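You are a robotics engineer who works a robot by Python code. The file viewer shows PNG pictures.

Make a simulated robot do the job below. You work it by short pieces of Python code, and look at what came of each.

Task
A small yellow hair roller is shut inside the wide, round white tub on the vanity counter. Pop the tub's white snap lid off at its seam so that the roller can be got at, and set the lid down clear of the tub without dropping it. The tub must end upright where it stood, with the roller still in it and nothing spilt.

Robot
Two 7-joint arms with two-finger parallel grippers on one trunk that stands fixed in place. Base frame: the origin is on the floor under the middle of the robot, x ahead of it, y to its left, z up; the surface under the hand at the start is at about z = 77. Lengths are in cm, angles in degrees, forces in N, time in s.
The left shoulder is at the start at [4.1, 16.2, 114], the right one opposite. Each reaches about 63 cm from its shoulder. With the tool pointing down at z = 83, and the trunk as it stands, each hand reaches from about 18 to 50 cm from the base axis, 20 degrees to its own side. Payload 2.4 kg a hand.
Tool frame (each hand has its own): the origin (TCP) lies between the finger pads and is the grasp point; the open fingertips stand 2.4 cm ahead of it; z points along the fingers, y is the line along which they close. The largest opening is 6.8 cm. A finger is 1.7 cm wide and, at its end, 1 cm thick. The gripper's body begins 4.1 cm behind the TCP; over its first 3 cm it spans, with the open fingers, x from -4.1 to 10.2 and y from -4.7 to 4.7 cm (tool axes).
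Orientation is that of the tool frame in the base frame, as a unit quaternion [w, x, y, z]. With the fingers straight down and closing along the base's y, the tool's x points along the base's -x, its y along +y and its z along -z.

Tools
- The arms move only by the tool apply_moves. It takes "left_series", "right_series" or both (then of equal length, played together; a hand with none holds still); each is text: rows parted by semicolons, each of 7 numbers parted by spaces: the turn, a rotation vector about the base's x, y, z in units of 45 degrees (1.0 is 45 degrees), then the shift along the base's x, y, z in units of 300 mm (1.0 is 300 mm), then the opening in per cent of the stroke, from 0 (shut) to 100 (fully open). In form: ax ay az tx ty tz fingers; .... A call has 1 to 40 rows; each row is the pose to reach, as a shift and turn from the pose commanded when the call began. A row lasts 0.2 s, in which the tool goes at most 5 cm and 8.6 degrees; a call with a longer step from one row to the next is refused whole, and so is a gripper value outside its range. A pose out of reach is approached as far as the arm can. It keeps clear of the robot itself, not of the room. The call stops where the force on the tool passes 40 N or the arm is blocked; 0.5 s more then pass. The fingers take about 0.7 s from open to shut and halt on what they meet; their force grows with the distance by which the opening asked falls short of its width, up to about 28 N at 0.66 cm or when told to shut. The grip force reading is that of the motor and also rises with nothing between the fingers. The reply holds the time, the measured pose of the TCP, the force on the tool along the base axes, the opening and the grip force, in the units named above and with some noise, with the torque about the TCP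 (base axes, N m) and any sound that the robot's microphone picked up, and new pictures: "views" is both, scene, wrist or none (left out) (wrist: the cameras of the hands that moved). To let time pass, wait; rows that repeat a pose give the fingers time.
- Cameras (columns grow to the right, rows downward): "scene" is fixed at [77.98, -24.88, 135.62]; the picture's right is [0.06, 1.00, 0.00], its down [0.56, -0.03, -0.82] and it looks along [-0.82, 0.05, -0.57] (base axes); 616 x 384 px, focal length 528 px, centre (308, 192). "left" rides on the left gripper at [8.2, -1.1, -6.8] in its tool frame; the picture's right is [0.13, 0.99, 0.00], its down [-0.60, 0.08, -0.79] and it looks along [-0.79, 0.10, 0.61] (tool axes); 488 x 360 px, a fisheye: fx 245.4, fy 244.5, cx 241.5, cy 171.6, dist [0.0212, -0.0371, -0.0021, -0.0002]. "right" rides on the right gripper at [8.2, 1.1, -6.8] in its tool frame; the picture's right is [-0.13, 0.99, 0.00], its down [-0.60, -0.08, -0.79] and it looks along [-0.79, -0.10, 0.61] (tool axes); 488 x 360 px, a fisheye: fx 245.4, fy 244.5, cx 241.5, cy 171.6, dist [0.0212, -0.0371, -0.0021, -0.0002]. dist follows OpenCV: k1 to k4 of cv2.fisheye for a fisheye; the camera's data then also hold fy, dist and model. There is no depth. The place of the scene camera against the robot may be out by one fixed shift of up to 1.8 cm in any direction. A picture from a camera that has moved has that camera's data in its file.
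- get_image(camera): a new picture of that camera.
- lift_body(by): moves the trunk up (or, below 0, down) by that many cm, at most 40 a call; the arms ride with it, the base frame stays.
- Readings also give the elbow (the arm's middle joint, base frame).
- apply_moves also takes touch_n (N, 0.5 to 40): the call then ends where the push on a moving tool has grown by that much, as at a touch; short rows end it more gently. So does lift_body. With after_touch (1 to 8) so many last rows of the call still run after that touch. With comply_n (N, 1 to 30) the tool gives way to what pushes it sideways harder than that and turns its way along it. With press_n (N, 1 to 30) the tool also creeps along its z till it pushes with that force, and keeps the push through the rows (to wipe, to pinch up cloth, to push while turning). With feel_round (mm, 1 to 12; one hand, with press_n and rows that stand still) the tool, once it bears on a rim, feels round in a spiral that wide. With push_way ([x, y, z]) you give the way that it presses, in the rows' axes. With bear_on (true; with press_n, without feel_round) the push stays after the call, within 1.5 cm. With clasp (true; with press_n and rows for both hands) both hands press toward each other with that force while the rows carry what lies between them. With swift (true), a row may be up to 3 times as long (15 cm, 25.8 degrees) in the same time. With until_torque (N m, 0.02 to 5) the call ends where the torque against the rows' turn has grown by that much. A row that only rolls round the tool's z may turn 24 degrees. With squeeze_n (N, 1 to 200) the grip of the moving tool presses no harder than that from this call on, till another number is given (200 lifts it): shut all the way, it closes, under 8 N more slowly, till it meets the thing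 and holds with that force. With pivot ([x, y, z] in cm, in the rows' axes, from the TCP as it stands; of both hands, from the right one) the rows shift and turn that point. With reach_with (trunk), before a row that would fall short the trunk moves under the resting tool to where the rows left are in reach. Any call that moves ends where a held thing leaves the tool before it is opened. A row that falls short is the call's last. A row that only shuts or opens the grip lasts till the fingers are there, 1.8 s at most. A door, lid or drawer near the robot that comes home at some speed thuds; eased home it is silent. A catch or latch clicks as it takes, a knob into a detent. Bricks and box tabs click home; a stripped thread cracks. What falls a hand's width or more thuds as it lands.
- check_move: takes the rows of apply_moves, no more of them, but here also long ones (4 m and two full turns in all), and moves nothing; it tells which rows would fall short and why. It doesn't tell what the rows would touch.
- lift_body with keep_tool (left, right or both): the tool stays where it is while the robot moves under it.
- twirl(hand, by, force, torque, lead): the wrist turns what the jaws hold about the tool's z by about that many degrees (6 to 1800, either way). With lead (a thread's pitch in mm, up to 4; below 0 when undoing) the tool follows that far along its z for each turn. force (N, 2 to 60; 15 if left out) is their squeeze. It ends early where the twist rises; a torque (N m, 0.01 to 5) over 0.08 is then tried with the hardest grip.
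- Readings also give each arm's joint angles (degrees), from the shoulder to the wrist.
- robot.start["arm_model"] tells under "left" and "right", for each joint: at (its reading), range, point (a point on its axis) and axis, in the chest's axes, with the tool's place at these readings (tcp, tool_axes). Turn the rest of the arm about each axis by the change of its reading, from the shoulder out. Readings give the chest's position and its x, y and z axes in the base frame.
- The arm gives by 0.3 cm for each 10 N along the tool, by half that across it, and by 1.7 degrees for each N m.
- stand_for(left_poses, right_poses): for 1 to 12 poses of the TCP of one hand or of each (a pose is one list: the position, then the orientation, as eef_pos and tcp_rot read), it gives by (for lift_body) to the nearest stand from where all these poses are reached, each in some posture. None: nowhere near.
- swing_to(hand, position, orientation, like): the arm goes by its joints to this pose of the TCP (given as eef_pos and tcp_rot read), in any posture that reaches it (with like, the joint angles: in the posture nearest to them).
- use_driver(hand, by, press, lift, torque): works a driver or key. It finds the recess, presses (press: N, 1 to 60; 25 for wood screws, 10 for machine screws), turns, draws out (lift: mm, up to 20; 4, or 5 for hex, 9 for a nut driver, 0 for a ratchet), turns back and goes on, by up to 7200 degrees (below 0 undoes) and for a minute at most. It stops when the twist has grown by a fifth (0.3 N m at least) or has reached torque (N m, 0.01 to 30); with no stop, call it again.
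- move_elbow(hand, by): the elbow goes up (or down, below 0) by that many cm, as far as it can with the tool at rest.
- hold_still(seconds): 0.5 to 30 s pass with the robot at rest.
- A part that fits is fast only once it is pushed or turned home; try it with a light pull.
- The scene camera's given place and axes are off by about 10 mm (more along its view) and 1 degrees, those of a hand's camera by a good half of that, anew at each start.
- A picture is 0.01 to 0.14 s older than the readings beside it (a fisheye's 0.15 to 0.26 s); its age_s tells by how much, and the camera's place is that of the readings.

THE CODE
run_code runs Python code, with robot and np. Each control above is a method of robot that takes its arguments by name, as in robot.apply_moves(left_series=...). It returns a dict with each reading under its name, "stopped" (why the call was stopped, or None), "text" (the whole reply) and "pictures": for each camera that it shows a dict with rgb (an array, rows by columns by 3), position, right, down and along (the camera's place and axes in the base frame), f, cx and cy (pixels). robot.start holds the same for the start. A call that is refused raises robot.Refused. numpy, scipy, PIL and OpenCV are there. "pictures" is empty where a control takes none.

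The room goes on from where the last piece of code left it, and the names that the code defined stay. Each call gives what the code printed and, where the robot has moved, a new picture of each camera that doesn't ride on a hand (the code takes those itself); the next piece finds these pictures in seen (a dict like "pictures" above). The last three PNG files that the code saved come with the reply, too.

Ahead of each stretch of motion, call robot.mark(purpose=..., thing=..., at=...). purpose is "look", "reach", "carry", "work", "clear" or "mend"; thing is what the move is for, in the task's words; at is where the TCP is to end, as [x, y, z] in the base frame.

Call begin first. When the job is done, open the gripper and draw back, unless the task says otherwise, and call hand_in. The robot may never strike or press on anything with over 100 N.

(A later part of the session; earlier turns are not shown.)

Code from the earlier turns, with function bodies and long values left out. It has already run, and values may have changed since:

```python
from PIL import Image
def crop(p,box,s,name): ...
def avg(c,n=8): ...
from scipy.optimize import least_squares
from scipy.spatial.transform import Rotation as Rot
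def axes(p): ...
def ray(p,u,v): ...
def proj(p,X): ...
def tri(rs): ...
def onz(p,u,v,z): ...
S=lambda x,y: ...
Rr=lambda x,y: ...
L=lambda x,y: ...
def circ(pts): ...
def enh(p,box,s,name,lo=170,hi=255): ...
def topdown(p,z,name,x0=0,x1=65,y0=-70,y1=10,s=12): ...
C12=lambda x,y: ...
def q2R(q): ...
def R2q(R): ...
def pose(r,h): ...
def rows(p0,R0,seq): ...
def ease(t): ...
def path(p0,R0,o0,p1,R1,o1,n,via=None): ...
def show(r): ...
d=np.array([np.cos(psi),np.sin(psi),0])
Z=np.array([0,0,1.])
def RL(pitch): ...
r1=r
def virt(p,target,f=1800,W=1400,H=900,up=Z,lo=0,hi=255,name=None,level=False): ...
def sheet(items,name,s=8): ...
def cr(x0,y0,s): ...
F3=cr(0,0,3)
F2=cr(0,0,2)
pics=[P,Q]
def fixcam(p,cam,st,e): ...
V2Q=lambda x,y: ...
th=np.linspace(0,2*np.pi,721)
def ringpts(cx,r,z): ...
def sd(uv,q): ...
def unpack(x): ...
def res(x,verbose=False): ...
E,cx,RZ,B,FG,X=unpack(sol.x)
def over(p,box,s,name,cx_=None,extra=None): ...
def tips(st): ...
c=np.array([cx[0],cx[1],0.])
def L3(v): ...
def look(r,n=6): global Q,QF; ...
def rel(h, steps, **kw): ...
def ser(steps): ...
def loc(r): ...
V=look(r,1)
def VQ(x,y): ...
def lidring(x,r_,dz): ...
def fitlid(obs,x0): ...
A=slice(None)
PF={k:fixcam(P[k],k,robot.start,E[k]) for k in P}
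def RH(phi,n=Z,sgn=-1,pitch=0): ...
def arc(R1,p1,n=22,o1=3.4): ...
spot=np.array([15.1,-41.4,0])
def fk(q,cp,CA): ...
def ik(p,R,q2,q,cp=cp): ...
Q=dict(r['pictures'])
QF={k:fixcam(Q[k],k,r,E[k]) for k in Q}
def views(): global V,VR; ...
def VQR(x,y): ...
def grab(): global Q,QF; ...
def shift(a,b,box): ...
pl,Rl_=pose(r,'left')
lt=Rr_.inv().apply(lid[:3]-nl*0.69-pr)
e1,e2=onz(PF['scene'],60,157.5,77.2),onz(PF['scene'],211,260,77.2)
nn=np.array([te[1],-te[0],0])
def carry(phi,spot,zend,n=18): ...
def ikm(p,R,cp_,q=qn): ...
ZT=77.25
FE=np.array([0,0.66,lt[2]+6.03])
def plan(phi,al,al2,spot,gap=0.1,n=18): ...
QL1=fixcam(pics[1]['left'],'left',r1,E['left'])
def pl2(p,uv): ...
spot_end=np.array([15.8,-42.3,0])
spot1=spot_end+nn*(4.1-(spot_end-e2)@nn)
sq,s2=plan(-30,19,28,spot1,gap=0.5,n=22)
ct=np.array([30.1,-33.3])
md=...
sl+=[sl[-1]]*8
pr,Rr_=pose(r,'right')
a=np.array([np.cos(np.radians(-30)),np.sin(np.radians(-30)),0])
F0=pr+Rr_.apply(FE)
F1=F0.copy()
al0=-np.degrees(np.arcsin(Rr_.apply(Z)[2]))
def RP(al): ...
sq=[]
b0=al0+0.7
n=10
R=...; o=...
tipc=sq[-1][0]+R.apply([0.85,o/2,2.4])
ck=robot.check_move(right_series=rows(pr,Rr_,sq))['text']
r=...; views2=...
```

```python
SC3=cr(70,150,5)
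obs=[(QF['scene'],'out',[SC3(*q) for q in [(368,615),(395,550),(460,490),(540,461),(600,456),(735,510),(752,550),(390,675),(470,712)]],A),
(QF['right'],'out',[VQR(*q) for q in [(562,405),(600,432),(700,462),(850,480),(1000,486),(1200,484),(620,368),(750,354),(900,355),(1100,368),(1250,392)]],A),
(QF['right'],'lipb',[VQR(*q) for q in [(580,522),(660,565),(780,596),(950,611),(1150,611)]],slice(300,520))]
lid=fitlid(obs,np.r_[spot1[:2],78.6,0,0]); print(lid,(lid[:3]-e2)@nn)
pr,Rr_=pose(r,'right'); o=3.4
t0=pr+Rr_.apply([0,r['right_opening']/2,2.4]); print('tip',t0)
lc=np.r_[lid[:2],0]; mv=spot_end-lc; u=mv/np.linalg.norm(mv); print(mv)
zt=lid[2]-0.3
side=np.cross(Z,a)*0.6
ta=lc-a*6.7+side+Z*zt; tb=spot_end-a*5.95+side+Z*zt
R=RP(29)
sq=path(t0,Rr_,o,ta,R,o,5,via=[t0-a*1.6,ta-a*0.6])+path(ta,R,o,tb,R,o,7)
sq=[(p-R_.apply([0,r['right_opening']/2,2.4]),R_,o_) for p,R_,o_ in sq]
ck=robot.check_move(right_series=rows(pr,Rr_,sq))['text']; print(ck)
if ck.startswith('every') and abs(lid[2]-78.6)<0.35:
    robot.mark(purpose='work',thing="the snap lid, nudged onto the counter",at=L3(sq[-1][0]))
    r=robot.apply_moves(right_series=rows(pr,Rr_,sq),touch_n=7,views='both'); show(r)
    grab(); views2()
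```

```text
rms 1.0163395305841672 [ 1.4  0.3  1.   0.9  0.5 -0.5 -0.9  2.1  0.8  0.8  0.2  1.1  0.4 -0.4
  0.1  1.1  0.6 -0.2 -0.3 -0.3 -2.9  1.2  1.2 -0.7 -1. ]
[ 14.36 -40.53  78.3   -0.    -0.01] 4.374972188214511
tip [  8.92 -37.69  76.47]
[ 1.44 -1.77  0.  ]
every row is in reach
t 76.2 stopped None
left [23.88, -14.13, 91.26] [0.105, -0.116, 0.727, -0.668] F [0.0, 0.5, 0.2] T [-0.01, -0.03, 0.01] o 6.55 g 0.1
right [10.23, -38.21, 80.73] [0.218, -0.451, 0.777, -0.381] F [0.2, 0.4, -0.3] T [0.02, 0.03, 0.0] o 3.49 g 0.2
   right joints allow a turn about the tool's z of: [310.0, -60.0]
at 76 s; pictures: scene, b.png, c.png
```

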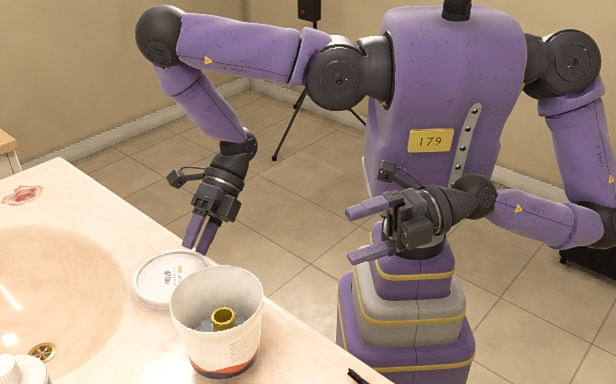

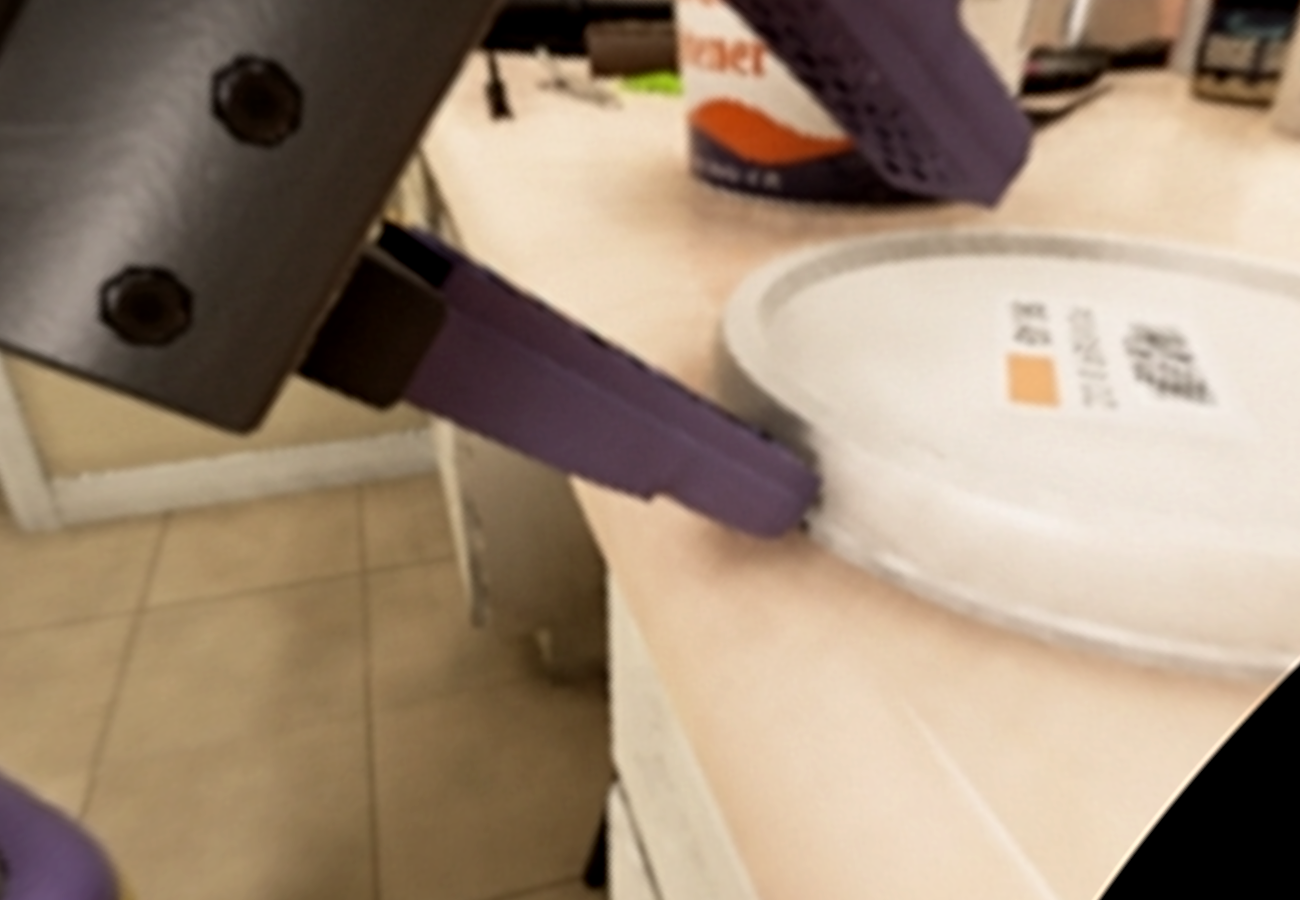

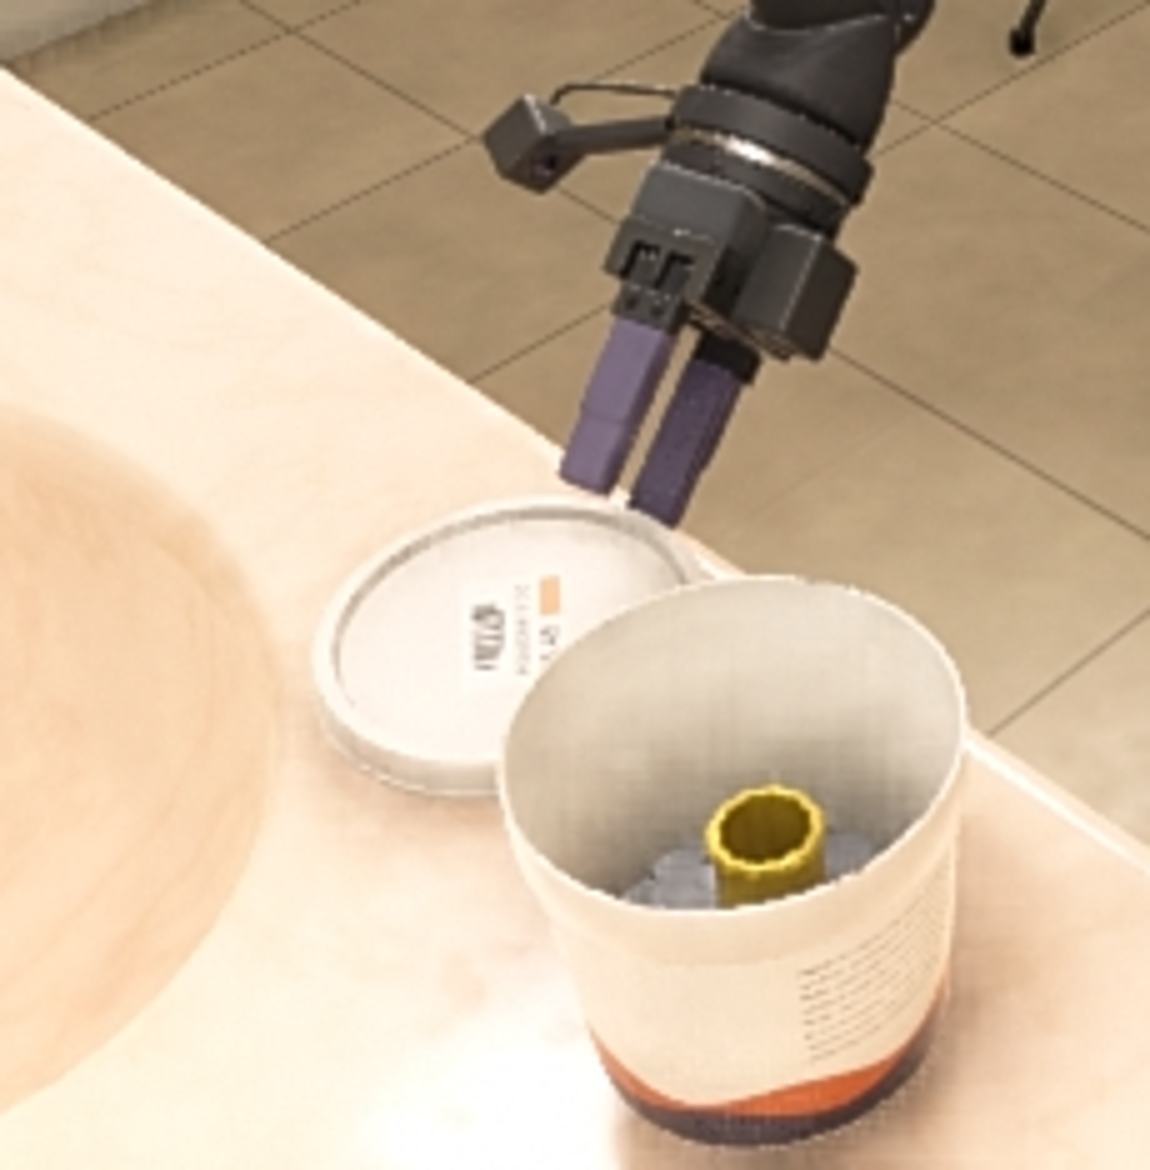

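```python
pr,Rr_=pose(r,'right'); pe=pr-a*2.5+Z*13+np.array([0,-1,0])
R1=RH(-15,pitch=35)
sq=path(pr,Rr_,3.4,pe,R1,6.8,10,via=[pr-a*2.2+Z*2.5])
sq=[(p,R,3.4 if i<2 else min(6.8,3.4+(i-1)*0.6)) for i,(p,R,o) in enumerate(sq)]
ck=robot.check_move(right_series=rows(pr,Rr_,sq))['text']; print(ck)
if ck.startswith('every'):
    robot.mark(purpose='clear',thing="the snap lid",at=L3(pe))
    r=robot.apply_moves(right_series=rows(pr,Rr_,sq),views='both'); show(r)
    grab()
    for k,nm in[('left','a.png'),('right','b.png'),('scene','c.png')]:
        im=Image.fromarray(Q[k]['rgb']); im.resize((im.width*2,im.height*2),Image.BICUBIC).save(nm)
    bp=[onz(QF['scene'],*SC3(*q),77.33) for q in [(630,1090),(680,1130),(760,1146),(840,1133),(900,1095)]]
    s=least_squares(lambda x:[np.linalg.norm(p[:2]-x)-4.69 for p in bp],c[:2]); print('tub',s.x,'moved',np.linalg.norm(s.x-c[:2]))
    lc=onz(QF['scene'],*SC3(515,635),78.1); print('lid',lc,'gap to tub rim',np.linalg.norm(lc[:2]-s.x)-6.05-5.65)
```

```text
every row is in reach
t 78.7 stopped None
left [23.87, -14.13, 91.26] [0.105, -0.116, 0.727, -0.668] F [-0.1, 0.9, -0.8] T [-0.03, 0.0, 0.03] o 6.55 g 0.0
right [7.97, -38.08, 93.92] [0.281, -0.541, 0.705, -0.362] F [-0.6, -0.2, -0.2] T [0.02, 0.02, 0.02] o 6.8 g 0.0
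   right joints allow a turn about the tool's z of: [260.0, -90.0]
tub [ 30.04 -32.89] moved 0.5067305809601738
lid [ 16.55 -41.89  78.1 ] gap to tub rim 4.515776891258087
at 79 s; pictures: scene, a.png, b.png, c.png
```

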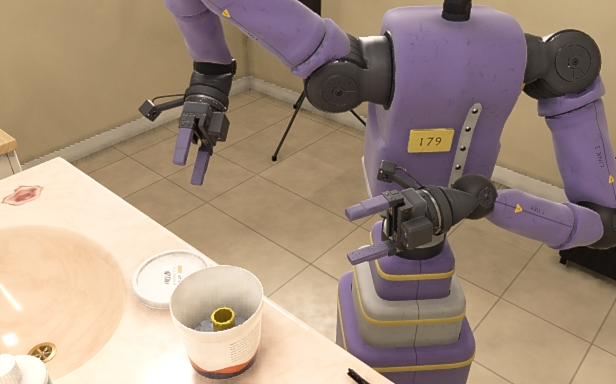

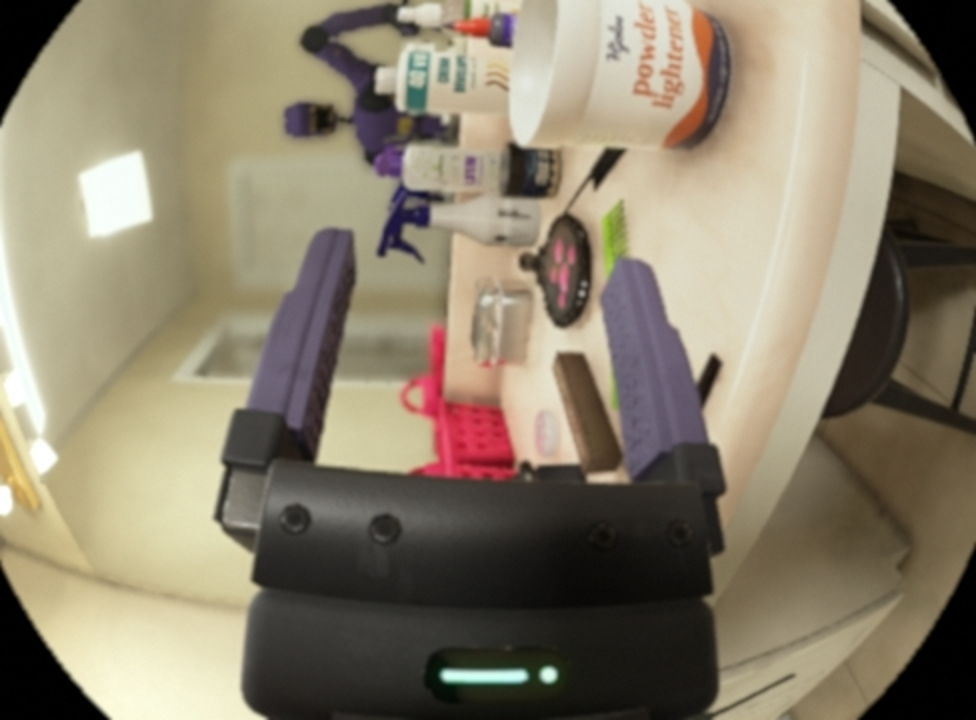

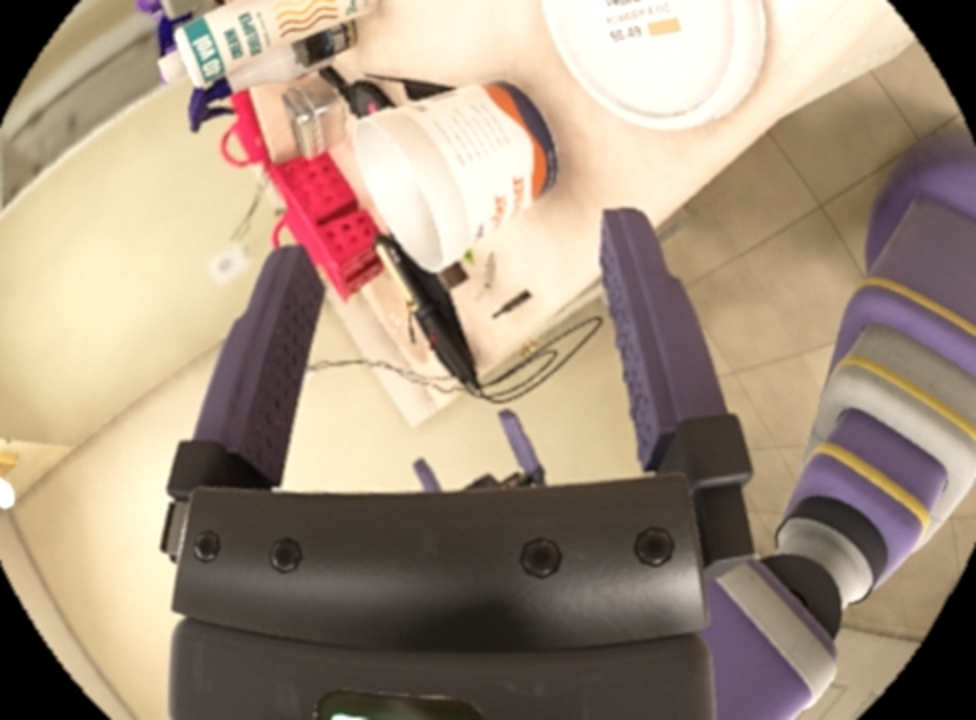

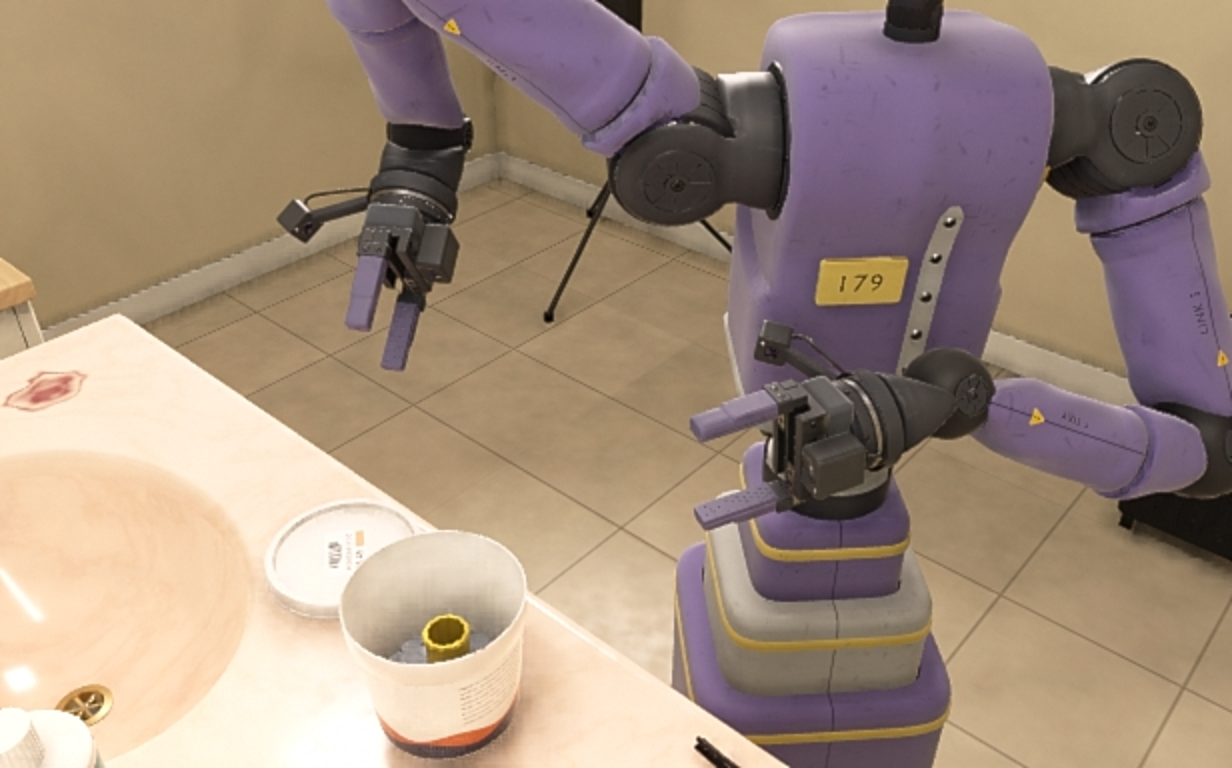

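Request:
hand_in()

```text
Handed in.
```

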